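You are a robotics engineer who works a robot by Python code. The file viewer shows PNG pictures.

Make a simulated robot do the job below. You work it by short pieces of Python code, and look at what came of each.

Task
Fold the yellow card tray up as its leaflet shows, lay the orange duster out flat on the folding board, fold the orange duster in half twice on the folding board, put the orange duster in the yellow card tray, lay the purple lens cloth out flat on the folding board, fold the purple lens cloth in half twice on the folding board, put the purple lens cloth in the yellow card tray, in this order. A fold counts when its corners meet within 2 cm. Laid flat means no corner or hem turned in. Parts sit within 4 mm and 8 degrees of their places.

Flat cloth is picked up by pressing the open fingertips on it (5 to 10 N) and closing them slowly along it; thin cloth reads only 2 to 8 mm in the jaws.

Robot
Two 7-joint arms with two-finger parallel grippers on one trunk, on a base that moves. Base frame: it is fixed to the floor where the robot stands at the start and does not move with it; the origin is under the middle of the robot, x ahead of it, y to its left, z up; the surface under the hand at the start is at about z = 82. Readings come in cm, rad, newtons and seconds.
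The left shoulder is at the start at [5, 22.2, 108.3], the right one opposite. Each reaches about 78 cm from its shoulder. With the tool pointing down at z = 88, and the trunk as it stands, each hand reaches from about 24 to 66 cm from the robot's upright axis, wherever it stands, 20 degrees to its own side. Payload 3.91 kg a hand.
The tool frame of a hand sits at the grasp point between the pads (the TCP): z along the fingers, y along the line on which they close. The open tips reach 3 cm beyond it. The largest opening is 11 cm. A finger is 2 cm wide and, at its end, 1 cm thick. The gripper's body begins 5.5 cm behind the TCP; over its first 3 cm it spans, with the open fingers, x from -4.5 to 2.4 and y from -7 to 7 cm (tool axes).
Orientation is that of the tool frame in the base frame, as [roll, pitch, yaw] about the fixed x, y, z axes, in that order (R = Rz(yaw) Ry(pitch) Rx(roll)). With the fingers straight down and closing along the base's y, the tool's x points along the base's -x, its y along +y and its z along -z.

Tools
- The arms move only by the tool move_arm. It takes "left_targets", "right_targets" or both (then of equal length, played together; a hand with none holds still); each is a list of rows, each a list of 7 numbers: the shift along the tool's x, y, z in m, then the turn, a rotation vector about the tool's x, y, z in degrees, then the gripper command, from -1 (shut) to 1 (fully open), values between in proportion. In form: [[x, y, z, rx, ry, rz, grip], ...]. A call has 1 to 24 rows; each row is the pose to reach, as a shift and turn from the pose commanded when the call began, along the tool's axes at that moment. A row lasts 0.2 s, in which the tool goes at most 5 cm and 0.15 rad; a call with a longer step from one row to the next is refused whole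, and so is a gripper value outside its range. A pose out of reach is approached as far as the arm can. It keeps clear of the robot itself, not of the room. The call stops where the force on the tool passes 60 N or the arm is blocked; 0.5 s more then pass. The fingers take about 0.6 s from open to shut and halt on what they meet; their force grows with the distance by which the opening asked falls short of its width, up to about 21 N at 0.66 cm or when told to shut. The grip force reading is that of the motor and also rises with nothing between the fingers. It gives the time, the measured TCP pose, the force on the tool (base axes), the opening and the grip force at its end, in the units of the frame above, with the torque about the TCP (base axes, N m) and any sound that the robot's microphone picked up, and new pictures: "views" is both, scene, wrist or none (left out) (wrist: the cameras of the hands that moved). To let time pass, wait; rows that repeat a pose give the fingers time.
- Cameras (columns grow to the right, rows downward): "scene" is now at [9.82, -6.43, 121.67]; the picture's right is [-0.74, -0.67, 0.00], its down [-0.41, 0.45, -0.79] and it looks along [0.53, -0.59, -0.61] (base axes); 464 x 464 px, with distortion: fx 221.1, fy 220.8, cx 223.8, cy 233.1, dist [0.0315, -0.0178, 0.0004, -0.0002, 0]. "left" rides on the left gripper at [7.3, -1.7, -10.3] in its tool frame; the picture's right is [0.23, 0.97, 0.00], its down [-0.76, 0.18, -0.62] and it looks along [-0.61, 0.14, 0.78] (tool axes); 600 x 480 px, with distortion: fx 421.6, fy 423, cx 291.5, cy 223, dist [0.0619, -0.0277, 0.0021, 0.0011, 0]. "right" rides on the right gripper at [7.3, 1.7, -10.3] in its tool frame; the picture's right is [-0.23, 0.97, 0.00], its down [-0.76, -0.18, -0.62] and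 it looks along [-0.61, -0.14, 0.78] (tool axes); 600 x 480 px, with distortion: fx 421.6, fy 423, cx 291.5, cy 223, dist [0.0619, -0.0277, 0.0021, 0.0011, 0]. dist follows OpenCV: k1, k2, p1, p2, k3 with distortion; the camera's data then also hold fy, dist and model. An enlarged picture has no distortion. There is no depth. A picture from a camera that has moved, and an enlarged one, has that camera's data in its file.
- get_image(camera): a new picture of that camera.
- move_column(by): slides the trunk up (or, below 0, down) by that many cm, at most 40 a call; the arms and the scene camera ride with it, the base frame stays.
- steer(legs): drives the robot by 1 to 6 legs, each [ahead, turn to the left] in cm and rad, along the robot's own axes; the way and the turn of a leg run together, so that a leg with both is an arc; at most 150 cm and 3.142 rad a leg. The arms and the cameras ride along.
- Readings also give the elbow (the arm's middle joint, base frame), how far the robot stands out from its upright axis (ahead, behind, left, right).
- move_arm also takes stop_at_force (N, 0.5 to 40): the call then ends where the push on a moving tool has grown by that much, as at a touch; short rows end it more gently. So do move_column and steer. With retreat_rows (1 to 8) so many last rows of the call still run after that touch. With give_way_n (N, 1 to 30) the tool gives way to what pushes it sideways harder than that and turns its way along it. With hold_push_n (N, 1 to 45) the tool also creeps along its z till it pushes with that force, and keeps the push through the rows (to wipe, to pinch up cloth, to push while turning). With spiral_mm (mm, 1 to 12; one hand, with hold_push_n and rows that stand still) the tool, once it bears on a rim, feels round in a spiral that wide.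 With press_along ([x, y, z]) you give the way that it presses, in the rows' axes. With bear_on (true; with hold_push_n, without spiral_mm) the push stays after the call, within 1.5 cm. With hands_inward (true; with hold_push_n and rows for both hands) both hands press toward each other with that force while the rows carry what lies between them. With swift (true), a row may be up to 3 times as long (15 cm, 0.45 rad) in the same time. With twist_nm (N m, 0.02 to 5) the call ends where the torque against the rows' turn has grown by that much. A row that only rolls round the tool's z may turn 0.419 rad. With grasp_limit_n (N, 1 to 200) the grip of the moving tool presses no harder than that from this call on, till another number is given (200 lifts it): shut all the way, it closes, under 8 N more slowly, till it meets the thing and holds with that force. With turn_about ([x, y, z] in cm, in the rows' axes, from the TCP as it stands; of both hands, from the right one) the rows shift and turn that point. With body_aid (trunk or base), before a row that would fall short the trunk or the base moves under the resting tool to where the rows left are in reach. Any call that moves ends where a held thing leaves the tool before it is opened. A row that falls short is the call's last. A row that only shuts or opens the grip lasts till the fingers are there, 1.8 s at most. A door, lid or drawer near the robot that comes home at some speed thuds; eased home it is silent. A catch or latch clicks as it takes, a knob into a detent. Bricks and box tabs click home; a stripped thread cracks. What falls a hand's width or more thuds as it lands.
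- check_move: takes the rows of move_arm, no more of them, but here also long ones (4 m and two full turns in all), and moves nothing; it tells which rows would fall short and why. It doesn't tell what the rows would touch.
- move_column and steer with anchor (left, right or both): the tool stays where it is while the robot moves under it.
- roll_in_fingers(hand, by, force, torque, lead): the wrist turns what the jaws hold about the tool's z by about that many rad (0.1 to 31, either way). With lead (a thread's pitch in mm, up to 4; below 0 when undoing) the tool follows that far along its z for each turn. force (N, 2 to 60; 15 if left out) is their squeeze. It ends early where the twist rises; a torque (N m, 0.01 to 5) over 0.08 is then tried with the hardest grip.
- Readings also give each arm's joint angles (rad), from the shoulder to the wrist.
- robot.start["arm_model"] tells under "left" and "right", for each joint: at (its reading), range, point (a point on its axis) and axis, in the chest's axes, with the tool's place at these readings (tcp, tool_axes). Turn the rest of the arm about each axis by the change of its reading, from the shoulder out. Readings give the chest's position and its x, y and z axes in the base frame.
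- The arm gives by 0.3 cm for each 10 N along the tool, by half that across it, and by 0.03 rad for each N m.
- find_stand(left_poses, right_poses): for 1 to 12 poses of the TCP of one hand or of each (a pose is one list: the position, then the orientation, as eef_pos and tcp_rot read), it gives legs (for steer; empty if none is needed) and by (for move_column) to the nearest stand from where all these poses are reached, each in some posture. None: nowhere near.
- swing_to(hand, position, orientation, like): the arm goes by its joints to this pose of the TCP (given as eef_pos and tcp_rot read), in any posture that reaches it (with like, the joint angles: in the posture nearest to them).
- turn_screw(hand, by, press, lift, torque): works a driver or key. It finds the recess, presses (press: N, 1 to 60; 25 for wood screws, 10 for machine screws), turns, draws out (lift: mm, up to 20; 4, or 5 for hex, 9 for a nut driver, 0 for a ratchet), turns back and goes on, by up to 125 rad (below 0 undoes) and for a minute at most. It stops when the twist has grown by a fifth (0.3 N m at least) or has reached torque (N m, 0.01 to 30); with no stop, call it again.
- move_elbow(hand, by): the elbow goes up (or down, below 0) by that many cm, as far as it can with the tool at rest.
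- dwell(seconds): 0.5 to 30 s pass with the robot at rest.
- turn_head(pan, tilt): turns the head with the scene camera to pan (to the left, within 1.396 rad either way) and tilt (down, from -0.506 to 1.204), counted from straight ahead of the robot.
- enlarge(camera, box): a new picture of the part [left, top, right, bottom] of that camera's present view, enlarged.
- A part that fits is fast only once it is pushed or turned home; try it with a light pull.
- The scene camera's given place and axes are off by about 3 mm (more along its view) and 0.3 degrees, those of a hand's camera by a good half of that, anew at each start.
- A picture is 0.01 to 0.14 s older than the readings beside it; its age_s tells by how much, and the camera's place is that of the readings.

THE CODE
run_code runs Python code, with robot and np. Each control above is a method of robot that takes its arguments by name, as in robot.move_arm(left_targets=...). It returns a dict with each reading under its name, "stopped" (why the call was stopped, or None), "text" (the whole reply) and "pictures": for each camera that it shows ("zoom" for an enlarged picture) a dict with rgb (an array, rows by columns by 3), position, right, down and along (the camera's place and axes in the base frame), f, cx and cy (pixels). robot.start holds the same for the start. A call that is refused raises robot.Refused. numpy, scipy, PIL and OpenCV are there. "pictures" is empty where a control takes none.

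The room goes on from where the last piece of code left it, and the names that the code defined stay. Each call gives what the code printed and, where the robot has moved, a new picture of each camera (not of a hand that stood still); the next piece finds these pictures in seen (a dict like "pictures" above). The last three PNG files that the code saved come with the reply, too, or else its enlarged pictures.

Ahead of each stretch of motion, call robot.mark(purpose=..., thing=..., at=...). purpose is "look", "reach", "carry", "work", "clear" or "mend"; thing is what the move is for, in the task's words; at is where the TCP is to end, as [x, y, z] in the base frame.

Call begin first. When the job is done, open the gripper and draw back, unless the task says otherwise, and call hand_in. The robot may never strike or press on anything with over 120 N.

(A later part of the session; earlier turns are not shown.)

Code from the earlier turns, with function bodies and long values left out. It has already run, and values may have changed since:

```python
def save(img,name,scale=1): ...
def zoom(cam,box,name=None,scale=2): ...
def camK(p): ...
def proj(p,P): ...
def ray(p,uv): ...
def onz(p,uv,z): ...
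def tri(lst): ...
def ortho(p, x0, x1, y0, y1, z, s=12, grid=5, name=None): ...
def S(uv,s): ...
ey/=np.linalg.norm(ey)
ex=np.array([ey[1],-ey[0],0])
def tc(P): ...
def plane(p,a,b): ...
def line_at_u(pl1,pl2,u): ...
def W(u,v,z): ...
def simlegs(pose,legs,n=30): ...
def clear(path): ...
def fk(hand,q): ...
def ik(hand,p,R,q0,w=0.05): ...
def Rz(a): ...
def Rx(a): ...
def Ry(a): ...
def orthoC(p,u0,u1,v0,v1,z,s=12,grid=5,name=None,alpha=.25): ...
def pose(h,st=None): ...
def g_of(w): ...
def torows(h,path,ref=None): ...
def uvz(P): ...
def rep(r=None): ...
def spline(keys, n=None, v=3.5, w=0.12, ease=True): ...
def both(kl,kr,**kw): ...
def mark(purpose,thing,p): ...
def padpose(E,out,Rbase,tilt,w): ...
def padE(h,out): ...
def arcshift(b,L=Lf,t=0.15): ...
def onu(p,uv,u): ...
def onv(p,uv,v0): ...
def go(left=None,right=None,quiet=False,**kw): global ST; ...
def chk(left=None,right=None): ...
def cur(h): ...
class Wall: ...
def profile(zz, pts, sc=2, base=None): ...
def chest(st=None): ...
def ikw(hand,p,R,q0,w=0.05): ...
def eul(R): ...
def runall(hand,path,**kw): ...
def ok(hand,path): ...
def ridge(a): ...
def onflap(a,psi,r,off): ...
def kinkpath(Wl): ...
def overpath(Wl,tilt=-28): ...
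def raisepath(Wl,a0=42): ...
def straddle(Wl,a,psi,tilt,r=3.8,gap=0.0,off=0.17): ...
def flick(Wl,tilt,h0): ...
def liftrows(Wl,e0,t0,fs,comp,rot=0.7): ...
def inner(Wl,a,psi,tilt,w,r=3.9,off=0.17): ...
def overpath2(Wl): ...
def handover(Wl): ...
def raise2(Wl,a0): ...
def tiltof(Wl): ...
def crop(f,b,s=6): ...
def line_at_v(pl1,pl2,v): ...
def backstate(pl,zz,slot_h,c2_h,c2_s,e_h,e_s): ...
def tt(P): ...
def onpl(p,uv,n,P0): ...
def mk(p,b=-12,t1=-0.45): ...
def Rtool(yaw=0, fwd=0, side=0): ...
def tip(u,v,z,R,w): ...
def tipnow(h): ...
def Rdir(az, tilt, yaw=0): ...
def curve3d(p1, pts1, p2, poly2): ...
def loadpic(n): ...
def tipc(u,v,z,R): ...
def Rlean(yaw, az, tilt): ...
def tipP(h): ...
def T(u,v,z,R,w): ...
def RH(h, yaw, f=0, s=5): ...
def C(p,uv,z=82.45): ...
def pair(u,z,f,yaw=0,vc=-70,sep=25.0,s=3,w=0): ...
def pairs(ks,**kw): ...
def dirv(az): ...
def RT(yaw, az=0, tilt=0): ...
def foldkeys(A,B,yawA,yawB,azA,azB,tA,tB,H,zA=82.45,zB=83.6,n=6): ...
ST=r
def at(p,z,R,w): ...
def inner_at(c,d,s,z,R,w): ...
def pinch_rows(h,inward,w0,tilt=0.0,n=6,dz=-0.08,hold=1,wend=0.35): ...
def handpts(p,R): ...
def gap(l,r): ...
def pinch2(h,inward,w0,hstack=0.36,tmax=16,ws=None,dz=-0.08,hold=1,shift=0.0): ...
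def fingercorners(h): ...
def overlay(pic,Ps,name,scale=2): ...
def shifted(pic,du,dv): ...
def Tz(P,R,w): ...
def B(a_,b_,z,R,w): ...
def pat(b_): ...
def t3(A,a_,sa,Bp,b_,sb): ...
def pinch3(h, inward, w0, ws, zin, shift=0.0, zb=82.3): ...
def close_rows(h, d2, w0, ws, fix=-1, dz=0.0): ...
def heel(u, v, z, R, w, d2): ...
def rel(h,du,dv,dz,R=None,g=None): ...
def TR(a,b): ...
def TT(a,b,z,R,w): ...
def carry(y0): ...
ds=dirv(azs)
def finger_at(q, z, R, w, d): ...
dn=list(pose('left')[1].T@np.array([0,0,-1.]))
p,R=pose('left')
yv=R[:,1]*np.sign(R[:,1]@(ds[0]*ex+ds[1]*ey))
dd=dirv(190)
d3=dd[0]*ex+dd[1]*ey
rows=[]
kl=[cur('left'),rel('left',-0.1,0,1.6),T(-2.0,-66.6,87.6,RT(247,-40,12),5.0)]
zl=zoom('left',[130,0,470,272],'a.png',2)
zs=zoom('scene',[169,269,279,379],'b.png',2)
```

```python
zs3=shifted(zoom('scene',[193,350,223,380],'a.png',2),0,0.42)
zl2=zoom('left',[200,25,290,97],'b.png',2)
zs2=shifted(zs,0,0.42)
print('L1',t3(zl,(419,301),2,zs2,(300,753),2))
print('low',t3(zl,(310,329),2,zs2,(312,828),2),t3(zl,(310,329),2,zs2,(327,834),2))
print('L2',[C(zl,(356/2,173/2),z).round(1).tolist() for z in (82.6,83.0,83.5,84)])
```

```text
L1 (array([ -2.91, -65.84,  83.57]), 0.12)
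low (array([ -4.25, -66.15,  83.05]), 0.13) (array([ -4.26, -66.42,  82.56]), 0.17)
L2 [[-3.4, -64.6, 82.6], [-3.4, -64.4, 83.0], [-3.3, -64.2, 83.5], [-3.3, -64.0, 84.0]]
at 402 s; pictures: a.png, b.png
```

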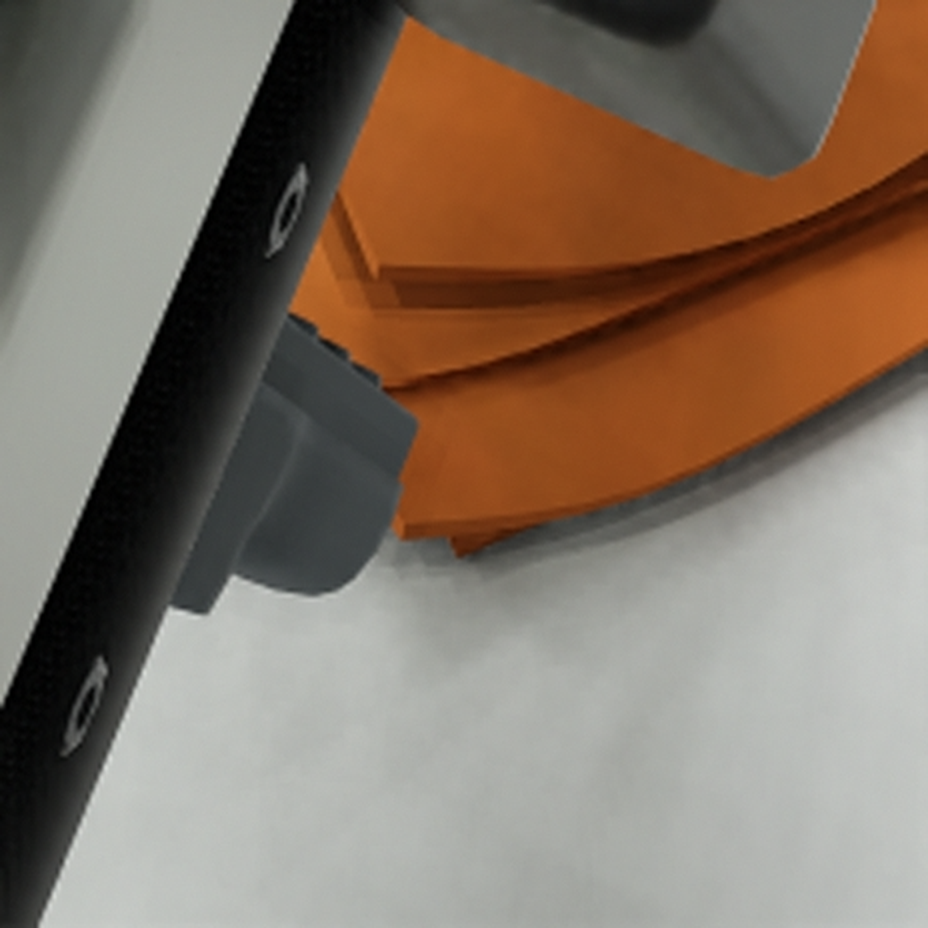

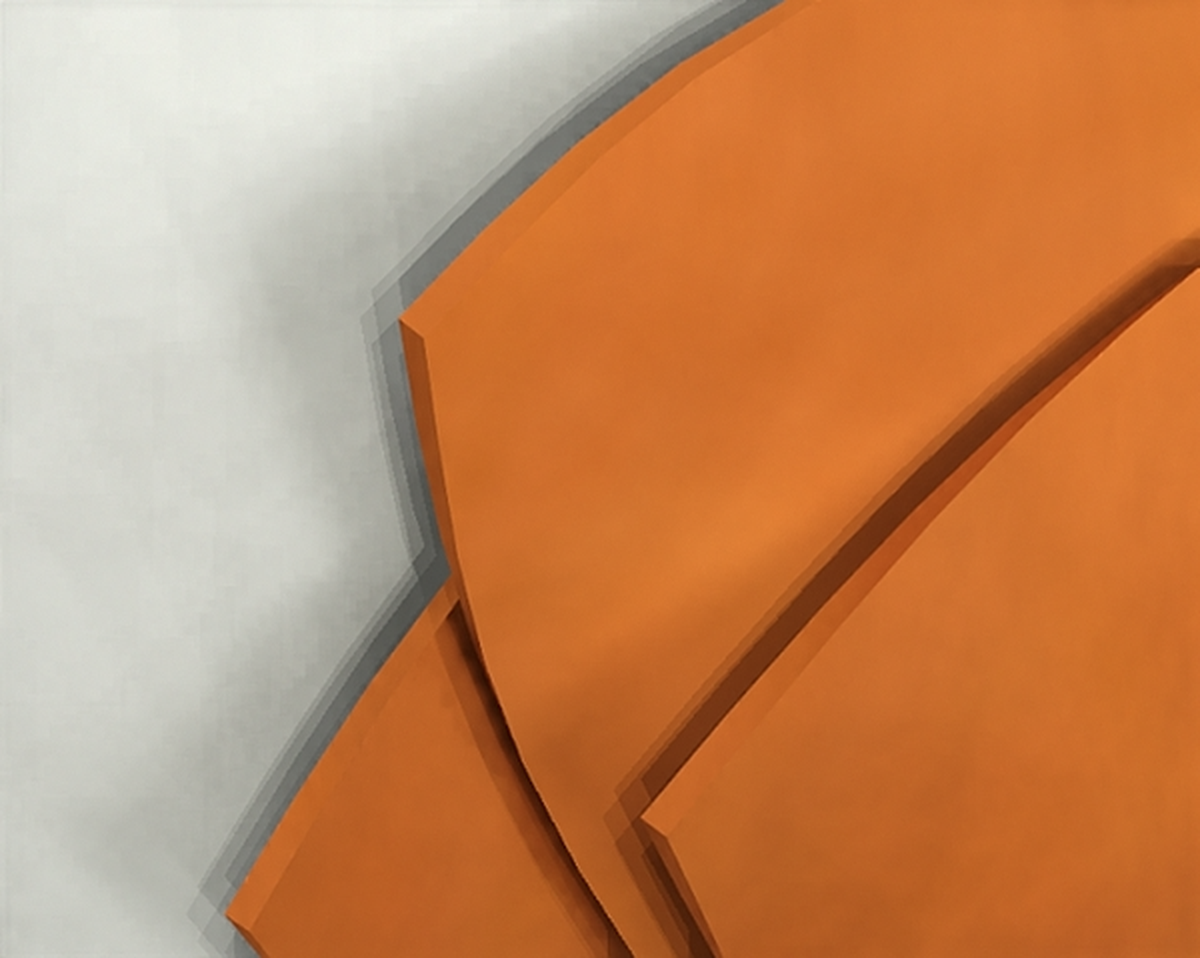

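```python
print('ends',[C(zs2,(x/2,y/2),z).round(1).tolist() for x,y,z in [(833,571,83.2),(800,580,83.8),(760,505,84)]])
for q in [(480,420),(560,560),(640,690)]: print([C(zl,(q[0]/2,q[1]/2),83.1).round(1).tolist()])
for q in [(400,430),(480,520),(600,645)]: print('L3 edge',[C(zl,(q[0]/2,q[1]/2),82.7).round(1).tolist()])
RLa=RT(212,-82,26); RR3=RT(23,113,15)
kl=[cur('left'),T(-3.6,-67.6,86.0,RT(222,-70,20),0.0),T(-3.95,-68.4,83.5,RLa,0)]
kr=[cur('right'),rel('right',0.8,-0.6,2.5),T(8,-77,89,RT(12,130,24),2.0),T(2.4,-78.0,87.5,RR3,3.0)]
L1,R1=both(kl,kr,v=3.0)
print([round(float(gap(l,r)),1) for l,r in zip(L1,R1)], gap(kl[-1],T(2.2,-76.6,83.6,RR3,3)))
r=chk(L1,R1)
```

```text
ends [[1.3, -78.3, 83.2], [0.8, -77.4, 83.8], [2.5, -76.6, 84.0]]
[[-2.6, -67.8, 83.1]]
[[-2.0, -70.2, 83.1]]
[[-1.2, -72.9, 83.1]]
L3 edge [[-3.7, -67.9, 82.7]]
L3 edge [[-2.9, -69.5, 82.7]]
L3 edge [[-1.6, -72.2, 82.7]]
[4.4, 5.3, 6.3, 7.7, 8.5, 7.6, 6.4, 5.4, 4.8] 2.5393710904366746
every row is in reach
at 402 s; pictures: scene
```

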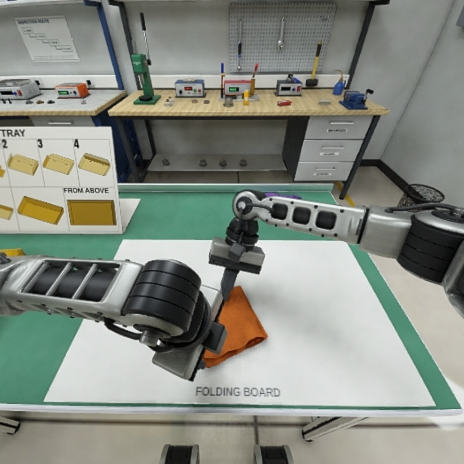

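```python
kl=[cur('left'),T(-3.6,-67.6,86.0,RT(222,-70,20),0.0),T(-3.75,-68.4,83.45,RLa,0)]
L1,R1=both(kl,kr,v=3.0)
mark('mend','orange duster',kl[-1][0])
go(L1,R1,quiet=True)
go([cur('left')]*2,None,hold_push_n=3.5,bear_on=True,press_along=list(pose('left')[1].T@np.array([0,0,-1.])))
print(tipnow('left'),tipnow('right'))
zs=zoom('scene',[179,289,279,389],'a.png',2)
zr=zoom('right',[180,0,420,192],'b.png',2)
zl=zoom('left',[400,40,600,200],'c.png',2)
```

```text
t 404.7 stopped None
  left uvz [ -3.93 -66.97  85.77] rot [  -5.1  -33.9 -144.6] F [-0.3 -0.7  0.9] T [-0.03 -0.02  0.  ] open 0.0 gf 16.1
  right uvz [  2.56 -78.78  90.24] rot [14.9  3.1 22.6] F [-0.1 -0.3 -0.2] T [ 0.03  0.01 -0.03] open 2.98 gf 0.0
   ["left joints allow a turn about the tool's z of: [6.283, -1.571]"]
[ -3.76 -68.26  83.07] [  2.26 -78.06  87.34]
at 405 s; pictures: scene, right, left, a.png, b.png, c.png
```

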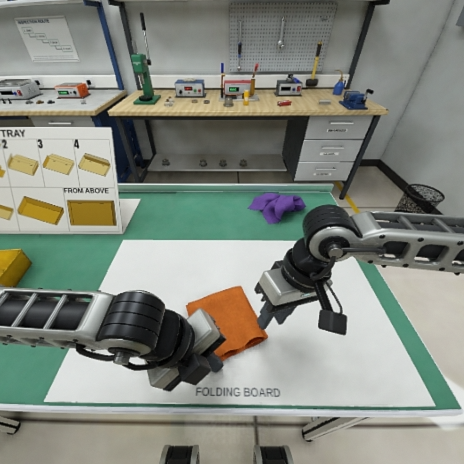

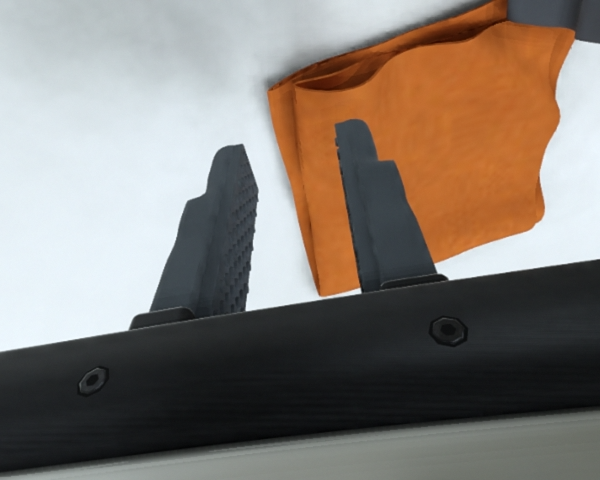

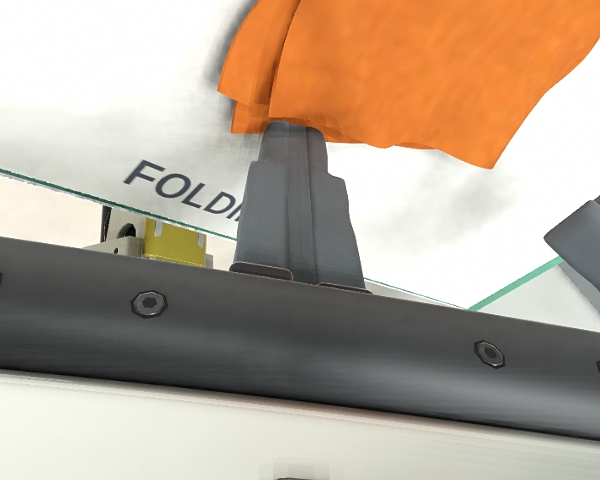

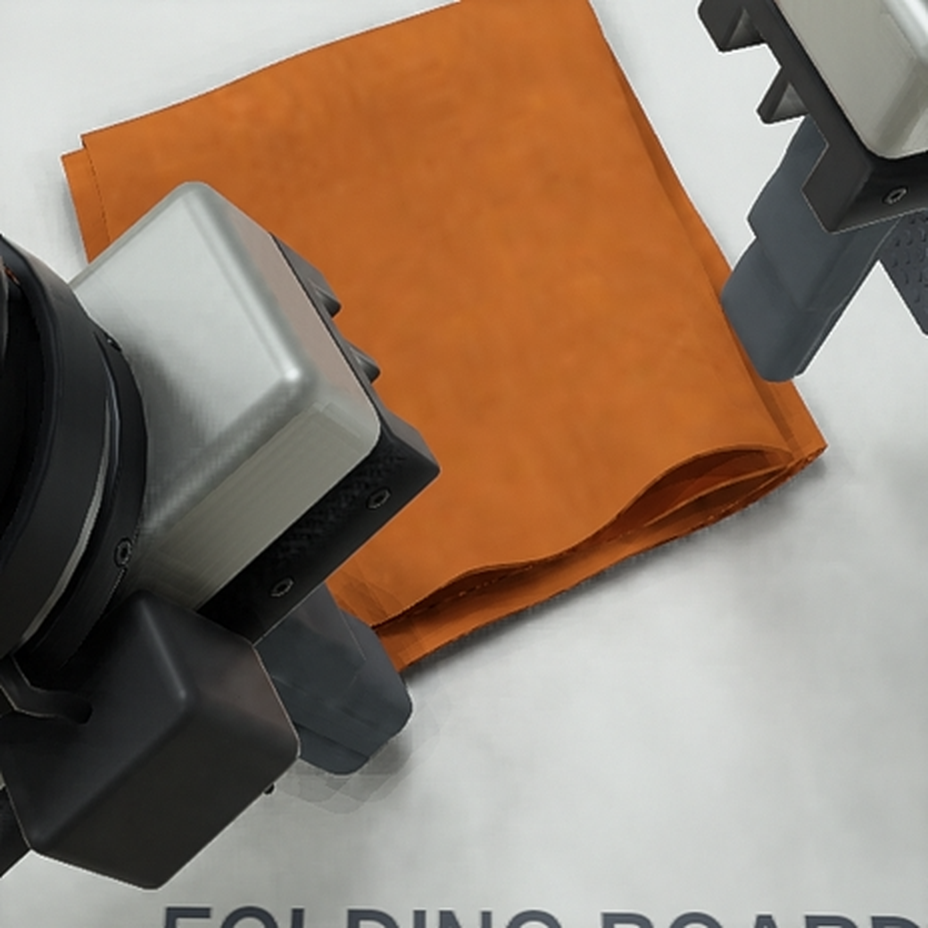

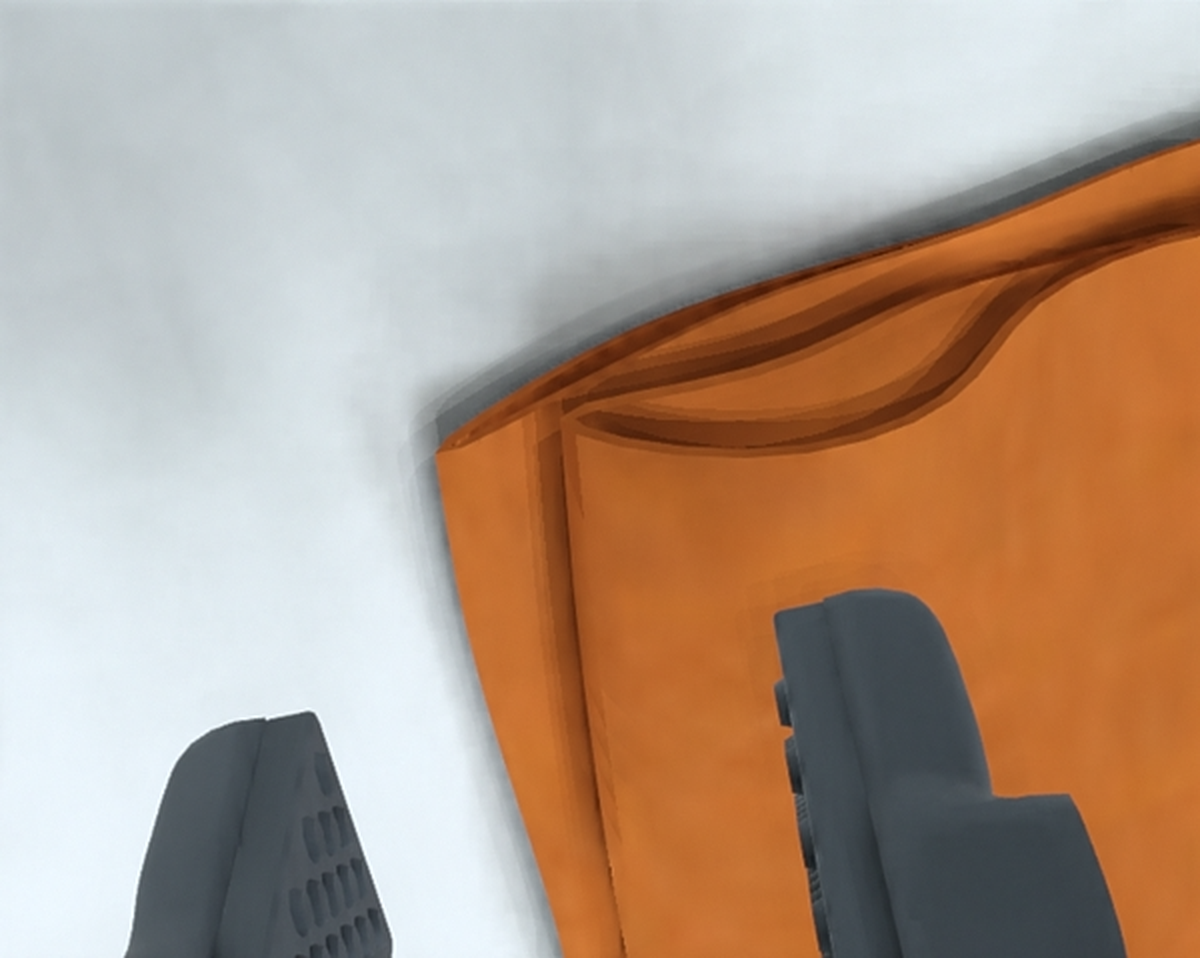

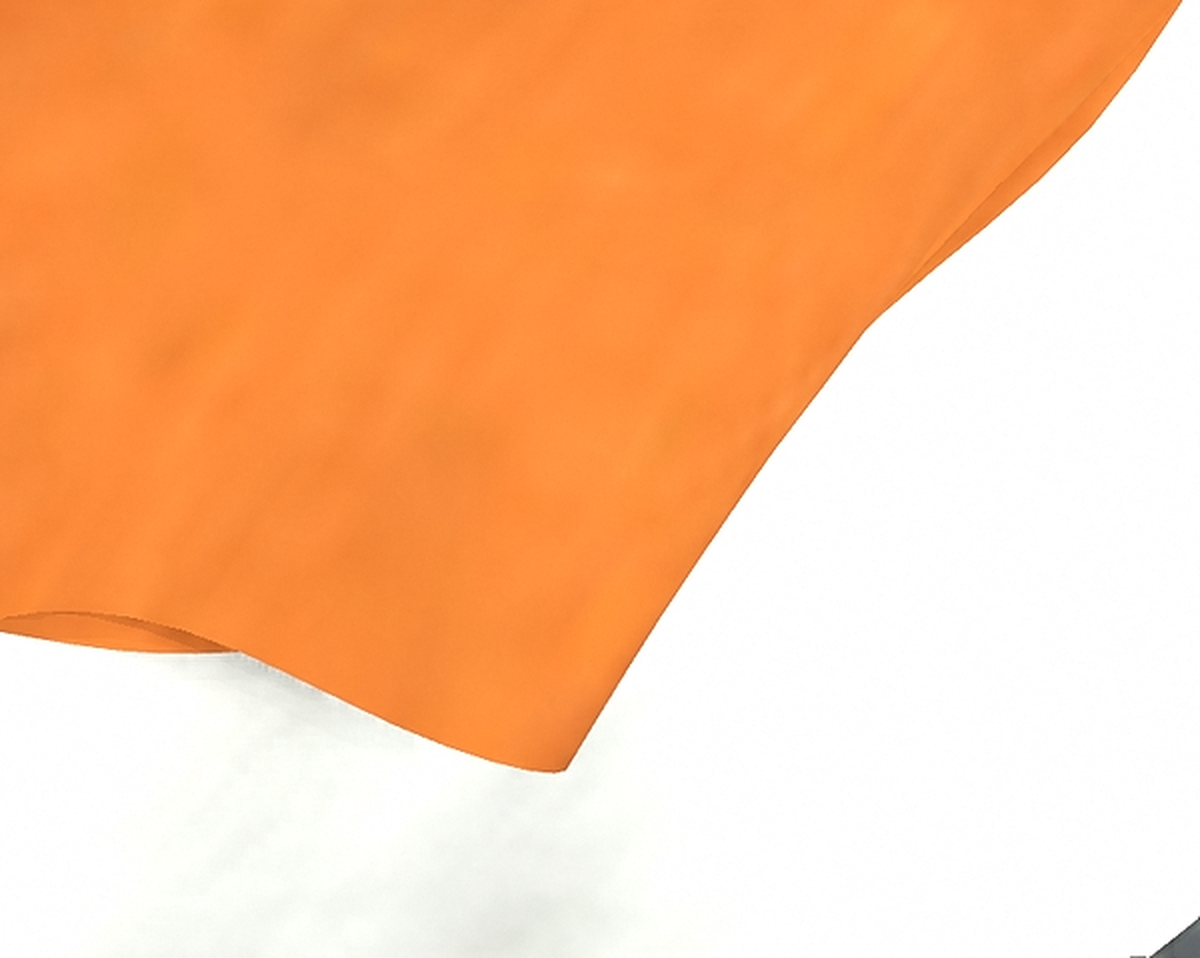

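```python
zs2=shifted(zs,0,0.42)
print(t3(zl,(565,770),2,zr,(565,418),2),t3(zl,(565,770),2,zs2,(795,457),2),t3(zr,(565,418),2,zs2,(795,457),2))
print('low end',t3(zr,(438,453),2,zs2,(827,447),2),[C(zr,(438/2,453/2),z).round(1).tolist() for z in (82.7,83.2)])
for q in [(565,418),(575,560),(590,700)]: print('r',[C(zr,(q[0]/2,q[1]/2),z).round(1).tolist() for z in (83.5,84,84.5)])
for q in [(565,770),(660,615),(760,470)]: print('l',[C(zl,(q[0]/2,q[1]/2),z).round(1).tolist() for z in (83.5,84,84.5)])
r=robot.get_image(camera='scene'); print(r.get('left_wrist_force'))
```

```text
(array([  0.94, -77.25,  83.8 ]), 0.01) (array([  0.91, -77.61,  83.62]), 0.02) (array([  0.7 , -77.45,  84.35]), 0.1)
low end (array([  1.22, -78.28,  83.68]), 0.13) [[1.6, -78.0, 82.7], [1.5, -78.1, 83.2]]
r [[1.0, -77.2, 83.5], [0.9, -77.3, 84.0], [0.8, -77.5, 84.5]]
r [[2.2, -76.9, 83.5], [2.1, -77.0, 84.0], [1.9, -77.2, 84.5]]
r [[3.5, -76.5, 83.5], [3.3, -76.7, 84.0], [3.1, -76.9, 84.5]]
l [[0.9, -77.9, 83.5], [0.9, -76.8, 84.0], [0.9, -75.8, 84.5]]
l [[2.1, -76.7, 83.5], [2.0, -75.7, 84.0], [2.0, -74.7, 84.5]]
l [[3.1, -75.8, 83.5], [3.0, -74.9, 84.0], [2.9, -73.9, 84.5]]
None
at 405 s; pictures: none, as the robot has not moved
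```

```python
dl=list(pose('left')[1].T@np.array([0,0,-1.]))
din=dirv(113)
k1=heel(1.9,-76.3,84.9,RR3,3.0,din); k2=heel(1.9,-76.3,83.15,RR3,3.0,din)
print(gap(cur('left'),k1),gap(cur('left'),k2))
mark('mend','orange duster',k2[0])
go([cur('left')]*2,None,hold_push_n=5,bear_on=True,press_along=dl,quiet=True)
go(None,spline([cur('right'),k1,k2],v=1.8),quiet=True)
dr=list(pose('right')[1].T@np.array([0,0,-1.]))
go(None,[cur('right')]*2,hold_push_n=2.5,press_along=dr)
print(tipnow('left'),tipnow('right'))
zr=zoom('right',[180,0,420,192],'b.png',2)
zl=zoom('left',[160,20,560,220],'c.png',2)
```

```text
0.729717326041516 0.30616123799941414
t 407.8 stopped None
  left uvz [ -3.81 -66.91  85.73] rot [  -4.8  -34.3 -144.6] F [0.3 1.4 4.6] T [ 0.01 -0.03 -0.02] open 0.0 gf 16.6
  right uvz [  1.3  -75.    86.33] rot [14.9  3.1 22.6] F [-0.3 -0.4  1.7] T [-0.05 -0.01 -0.01] open 2.97 gf 0.1
   ["right joints allow a turn about the tool's z of: [5.411, -0.873]"]
[ -3.62 -68.21  83.03] [  0.99 -74.28  83.43]
at 408 s; pictures: scene, right, b.png, c.png
```

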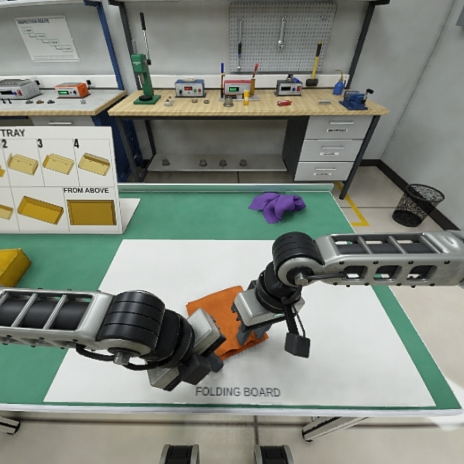

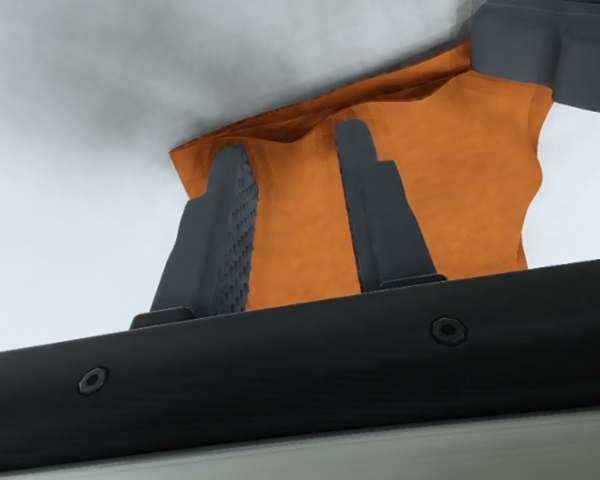

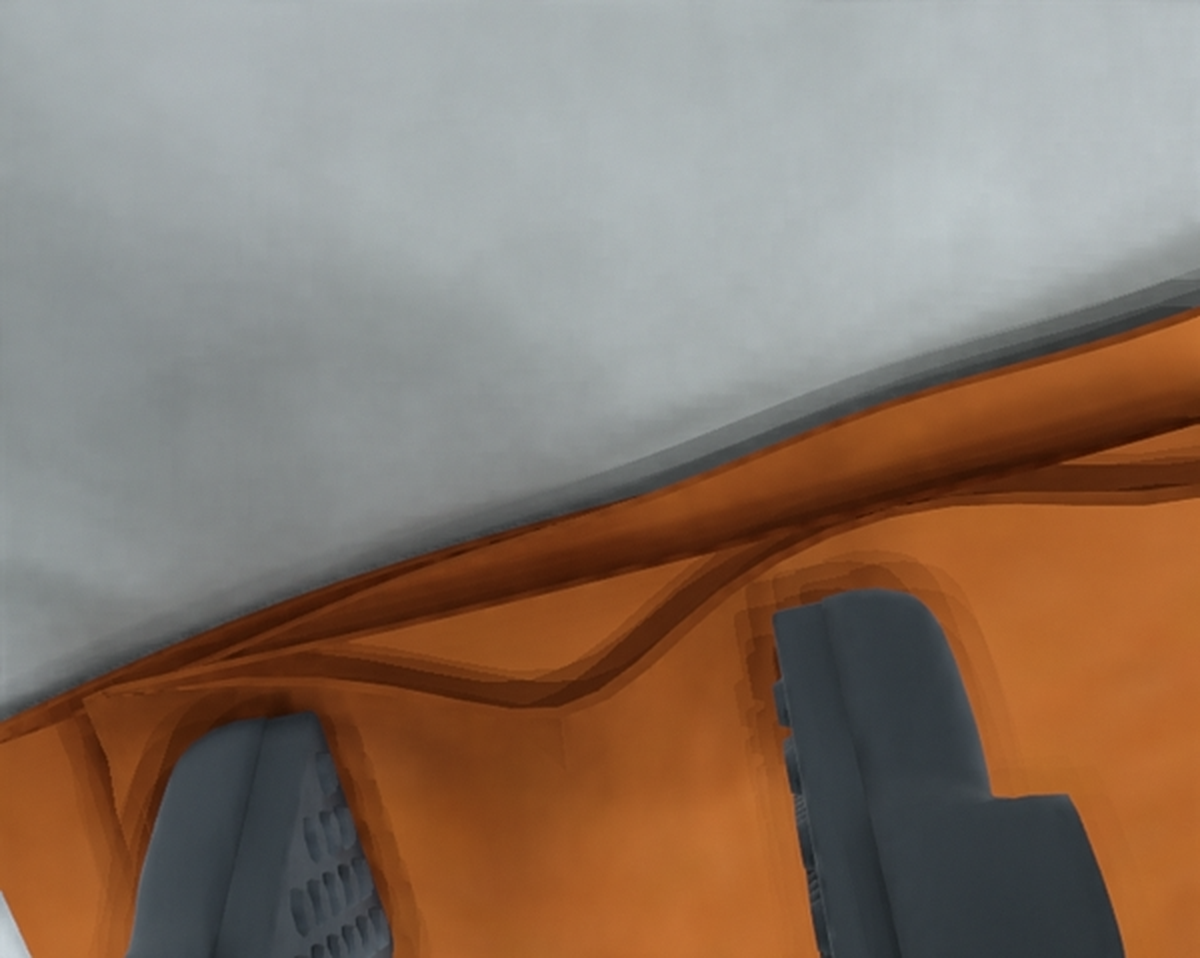

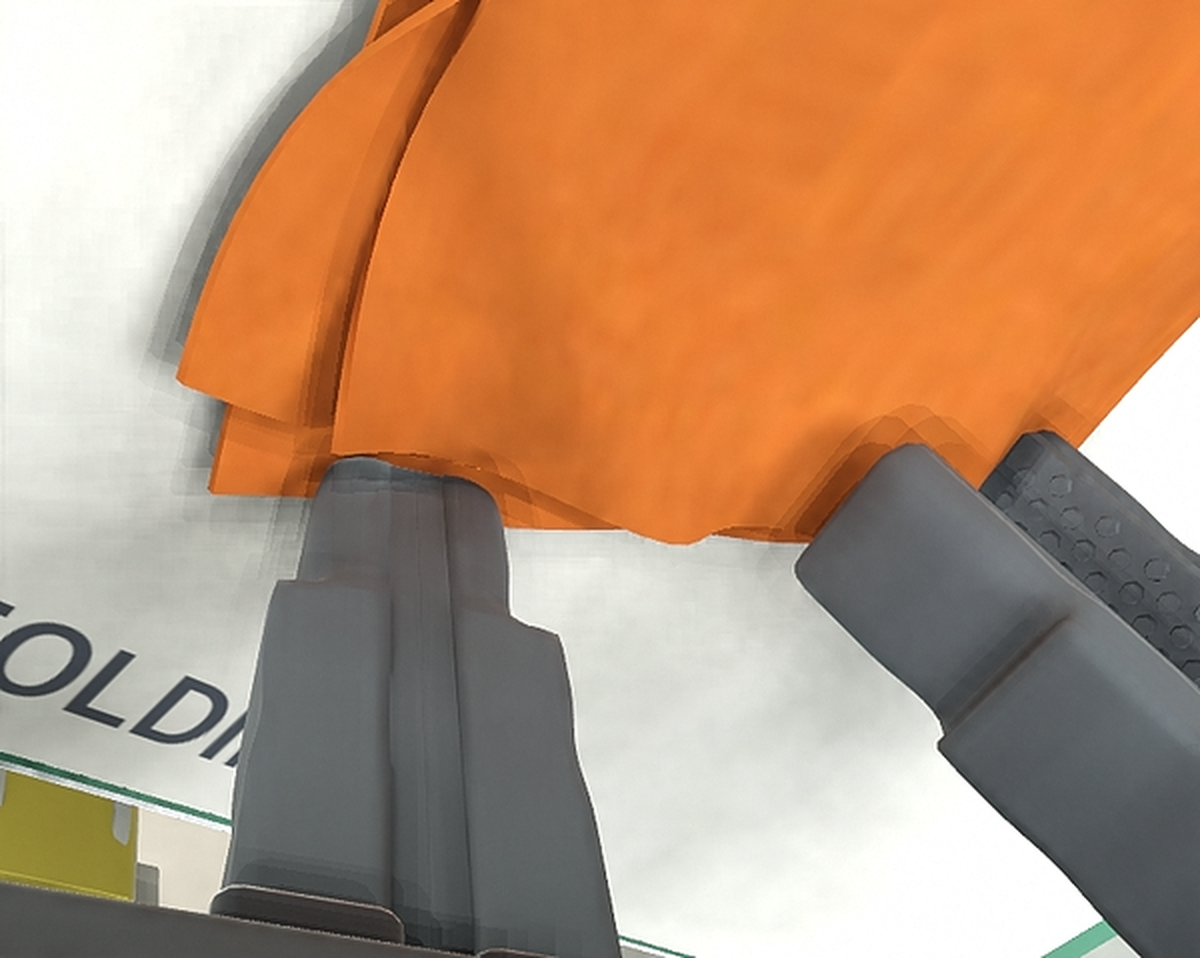

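```python
tp=tipnow('right'); p,R=pose('right'); sg=np.sign(R[:,1]@(din[0]*ex+din[1]*ey))
h=uvz(p+R@np.array([0,-sg*(1.5+0.9),3.0])); print(h)
rows=[heel(h[0]-din[0]*s,h[1]-din[1]*s,h[2]-0.08,RT(23,113,15+6*s/1.5),3.0,din) for s in (0.3,0.6,0.9,1.2,1.5,1.5)]
go(None,rows,hold_push_n=2.5,press_along=dr)
print(tipnow('left'),tipnow('right'))
zr=zoom('right',[120,0,420,240],'b.png',2)
zl=zoom('left',[160,20,560,220],'c.png',2)
```

```text
[  1.89 -76.41  82.81]
t 409.2 stopped None
  left uvz [ -3.81 -66.94  85.73] rot [  -4.8  -34.3 -144.7] F [-0.   0.2  4.8] T [ 0.   -0.01 -0.01] open 0.0 gf 17.0
  right uvz [  2.03 -76.52  86.46] rot [20.8  4.  22.9] F [-1.1  2.8  3. ] T [-0.02 -0.   -0.03] open 2.9 gf 0.0
   ["right joints allow a turn about the tool's z of: [5.236, -0.698]"]
[ -3.63 -68.24  83.03] [  1.62 -75.53  83.66]
at 409 s; pictures: scene, right, b.png, c.png
```

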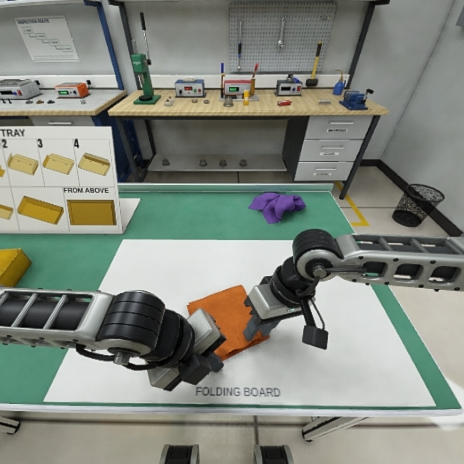

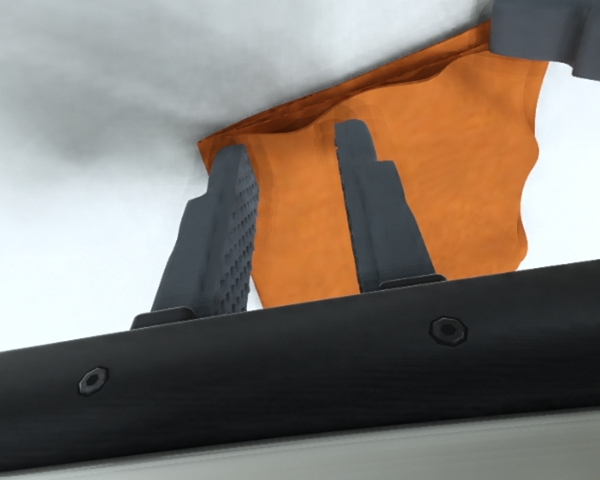

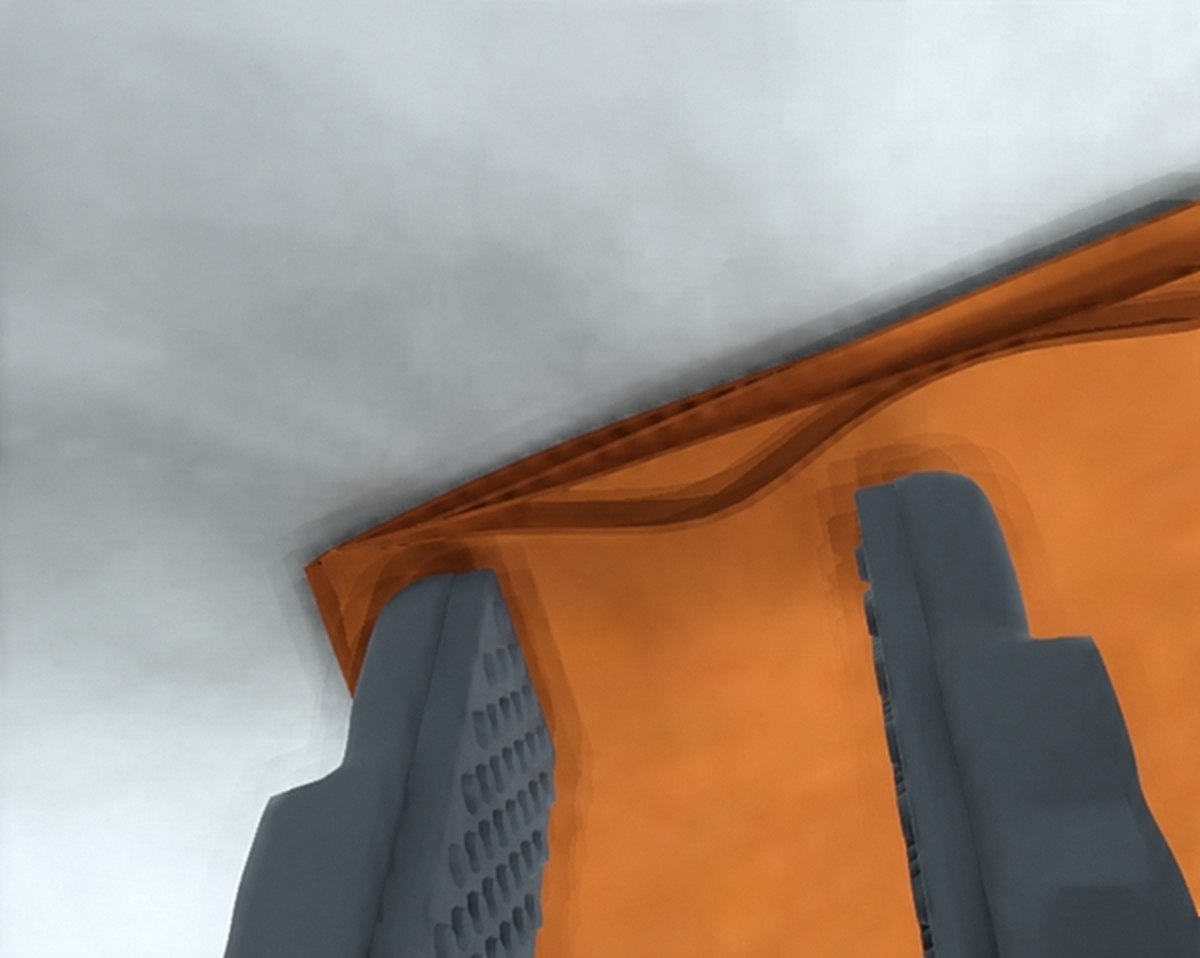

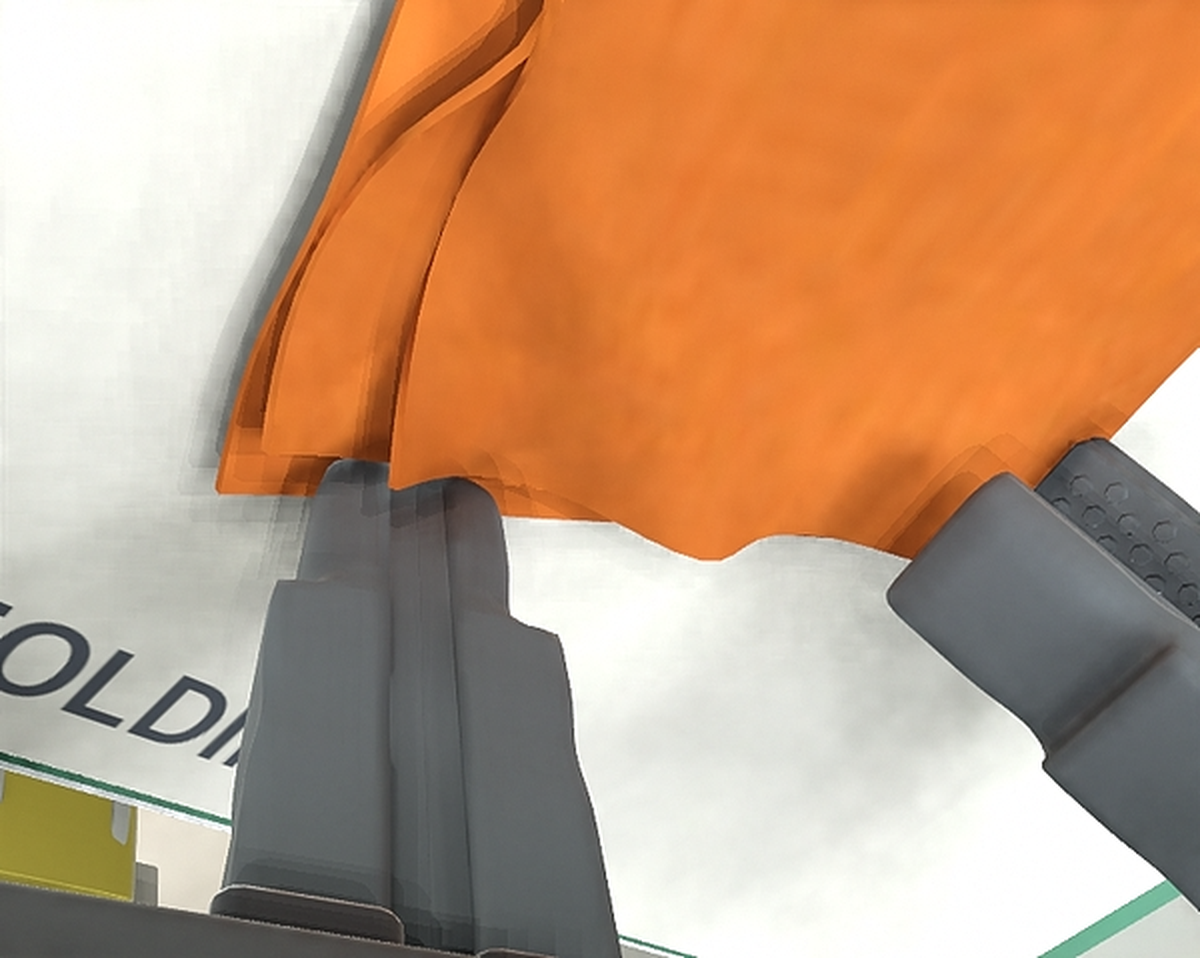

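```python
kl=[cur('left'),rel('left',-0.35,0.0,0.7),rel('left',-0.9,0.3,2.5),T(-2.2,-66.4,88.3,RT(245,-40,5),5.2)]
kr=[cur('right'),rel('right',0.2,-0.3,2.2),T(6,-84,92,RT(10,100,18),4),T(12,-91,99,RT(-10,90,6),4.6)]
L1,R1=both(kl,kr,v=3.0)
gs=[round(float(gap(l,r)),1) for l,r in zip(L1,R1)]; print(gs)
r=chk(L1,R1)
if min(gs)>1.5 and 'every row' in r['text']:
    mark('clear','orange duster',kl[-1][0])
    go(L1,R1)
    pl=seen['left']
    zl=zoom('left',[150,0,400,200],'a.png',2)
    zs=zoom('scene',[169,274,279,384],'b.png',2)
```

```text
[2.8, 3.7, 4.9, 6.8, 9.2, 11.2, 12.7, 14.1, 15.2, 16.1, 16.1]
every row is in reach
t 412.0 stopped None
  left uvz [ -2.55 -66.34  91.12] rot [   1.6   -5.4 -115.1] F [-0.6  0.6  0.2] T [ 0.02 -0.01 -0.02] open 5.2 gf 0.1
  right uvz [ 12.09 -91.43 101.93] rot [  5.8   1.  -10.1] F [-0.5 -0.6  0. ] T [ 0.01 -0.03  0.01] open 4.59 gf 0.1
   ["left joints allow a turn about the tool's z of: [6.109, -0.175]", "right joints allow a turn about the tool's z of: [5.061, -0.873]"]
at 412 s; pictures: scene, right, left, a.png, b.png
```

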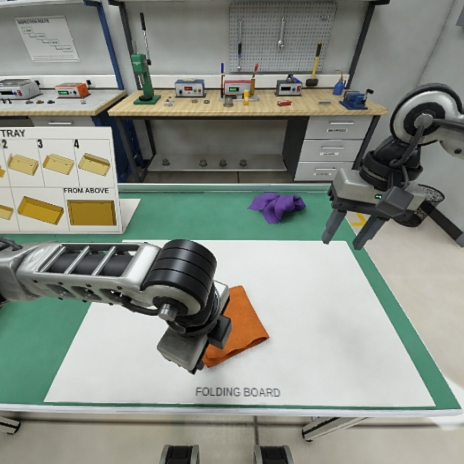

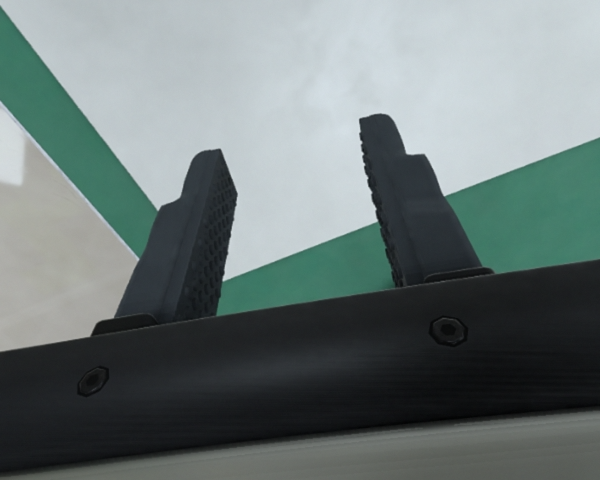

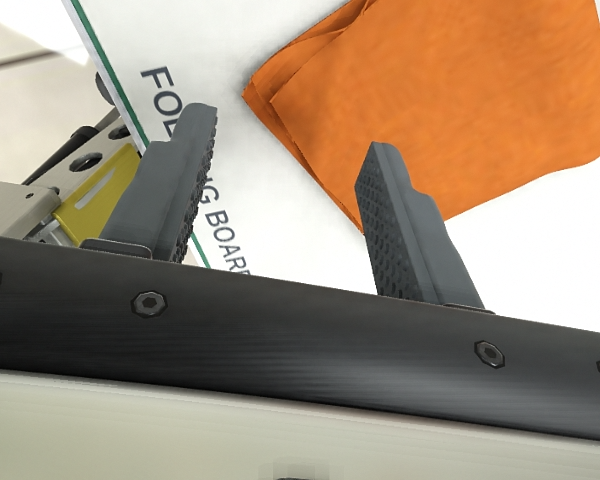

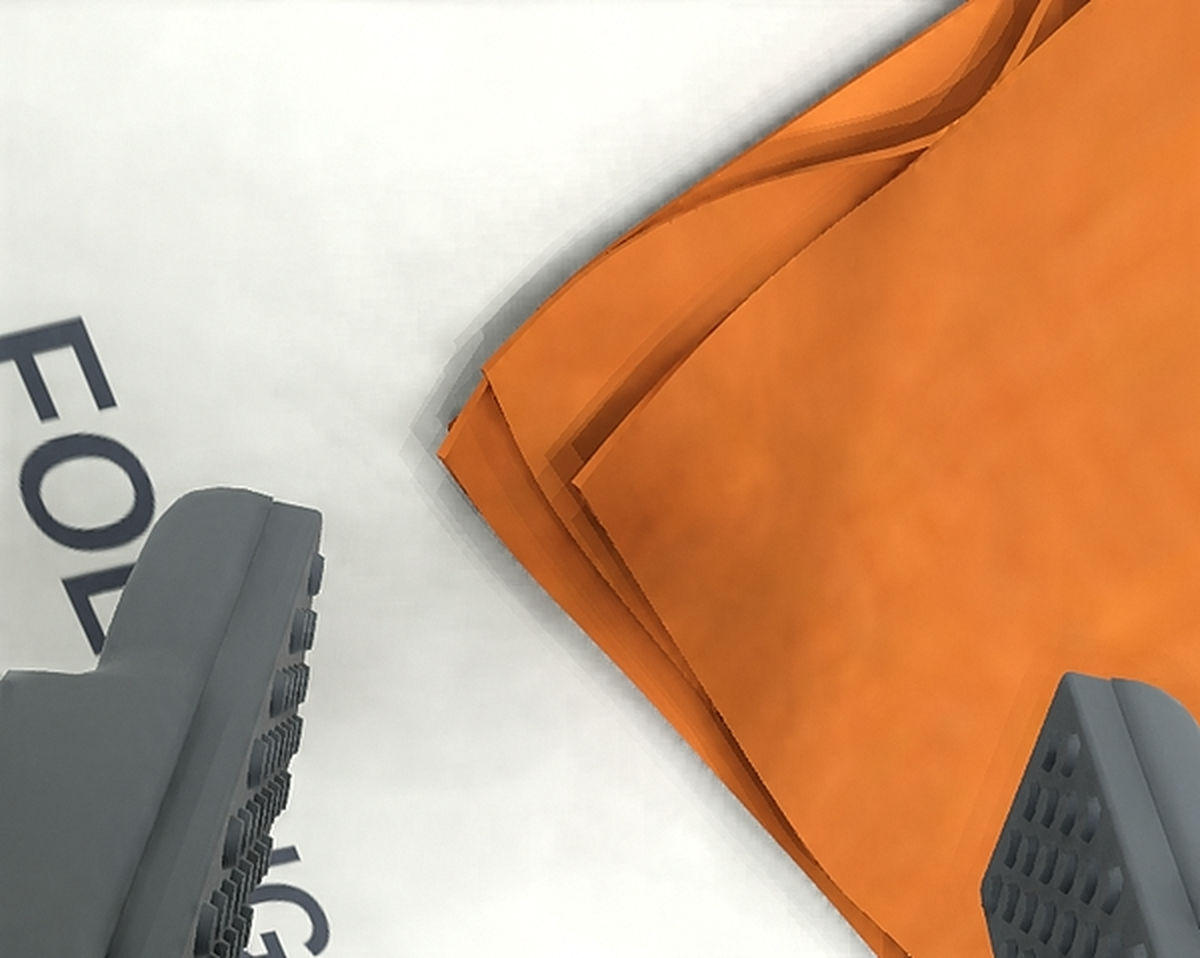

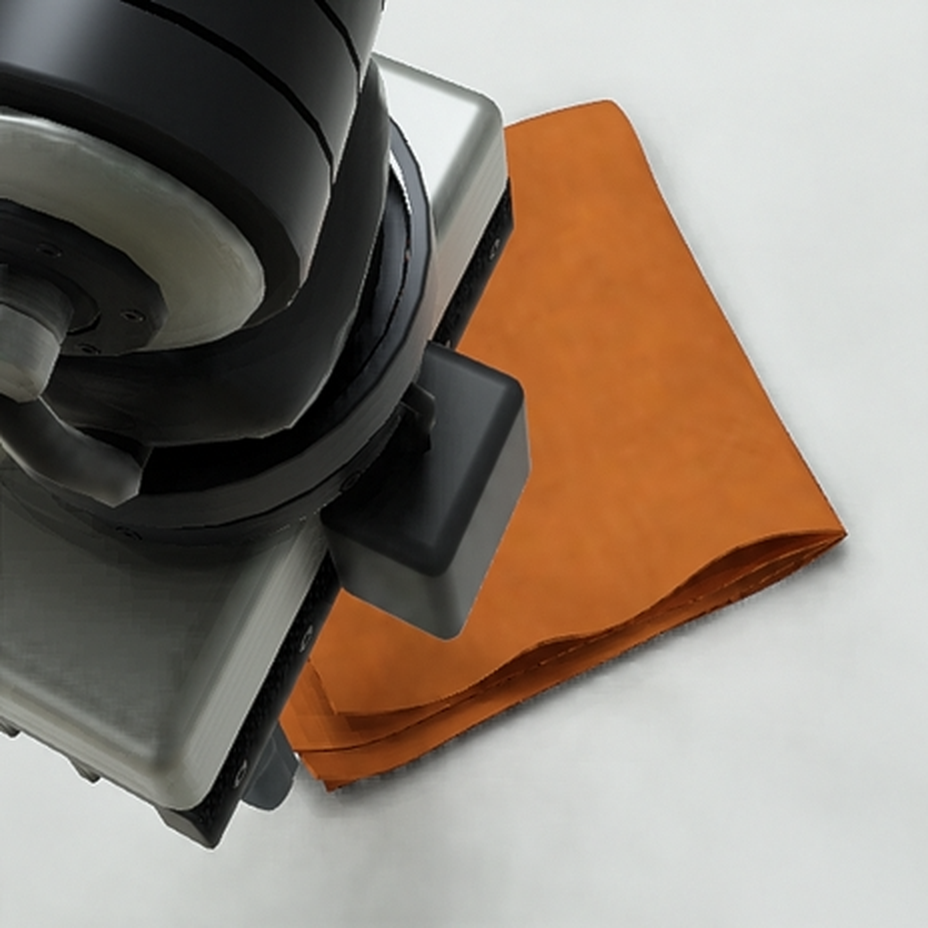

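```python
zs2=shifted(zs,0,0.42)
c=[t3(zl,(572,482),2,zs2,(336,712),2),t3(zl,(482,371),2,zs2,(294,751),2),t3(zl,(439,455),2,zs2,(318,779),2),t3(zl,(448,425),2,zs2,(328,790),2)]
for x in c: print(x)
print(np.round([[np.linalg.norm(a[0]-b[0]) for a in c] for b in c],1))
print('apex',C(zs2,(612/2,102/2),83.3),'end',C(zs2,(846/2,535/2),83.3))
```

```text
(array([ -2.93, -66.6 ,  83.59]), 0.17)
(array([ -3.52, -65.66,  82.97]), 0.17)
(array([ -4.11, -66.24,  83.15]), 0.16)
(array([ -4.06, -66.4 ,  82.19]), 0.18)
[[0.  1.3 1.3 1.8]
 [1.3 0.  0.8 1.2]
 [1.3 0.8 0.  1. ]
 [1.8 1.2 1.  0. ]]
apex [ 13.17 -73.74  83.3 ] end [  1.15 -78.6   83.3 ]
at 412 s; pictures: none, as the robot has not moved
```

```python
azd=-23.7; dg=dirv(azd); cor=np.array([-3.9,-66.25]); yaw0=azd-90+360; w0=5.6
Pc=cor+dg*(2.6+w0/2); Rp=RT(yaw0,azd+180,0.6)
kl=[cur('left'),at(Pc-dg*0.2,85.5,Rp,w0),at(Pc,83.1,Rp,w0)]
mark('reach','orange duster',kl[-1][0])
go(spline(kl,v=2.0),None,quiet=True)
go([cur('left')]*4,None,hold_push_n=10)
def balance(h,d):
    F=np.array(ST[h+'_wrist_force']); M=np.array(ST[h+'_torque'])*100
    # contact 3 cm below the TCP
    rx=(-M[1]+(-3)*F[0])/F[2]; ry=(M[0]+(-3)*F[1])/F[2]
    d3=d[0]*ex+d[1]*ey
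    return round(float(rx*d3[0]+ry*d3[1]),2),round(float(-rx*d3[1]+ry*d3[0]),2)
print(tipnow('left'),'centre of pressure along/across',balance('left',dg))
```

```text
t 414.8 stopped None
  left uvz [  0.95 -68.45  85.63] rot [  -0.4    0.8 -113.7] F [-0.2  1.  11.2] T [ 0.1   0.2  -0.03] open 5.59 gf 0.3
  right uvz [ 12.05 -91.44 101.88] rot [ 5.8  0.9 -9.9] F [-0.1  0.4  0.1] T [0.02 0.   0.  ] open 4.59 gf 0.1
   ["left joints allow a turn about the tool's z of: [5.934, -0.349]"]
[  0.91 -68.43  82.63] centre of pressure along/across (-1.8, -0.12)
at 415 s; pictures: scene, left
```

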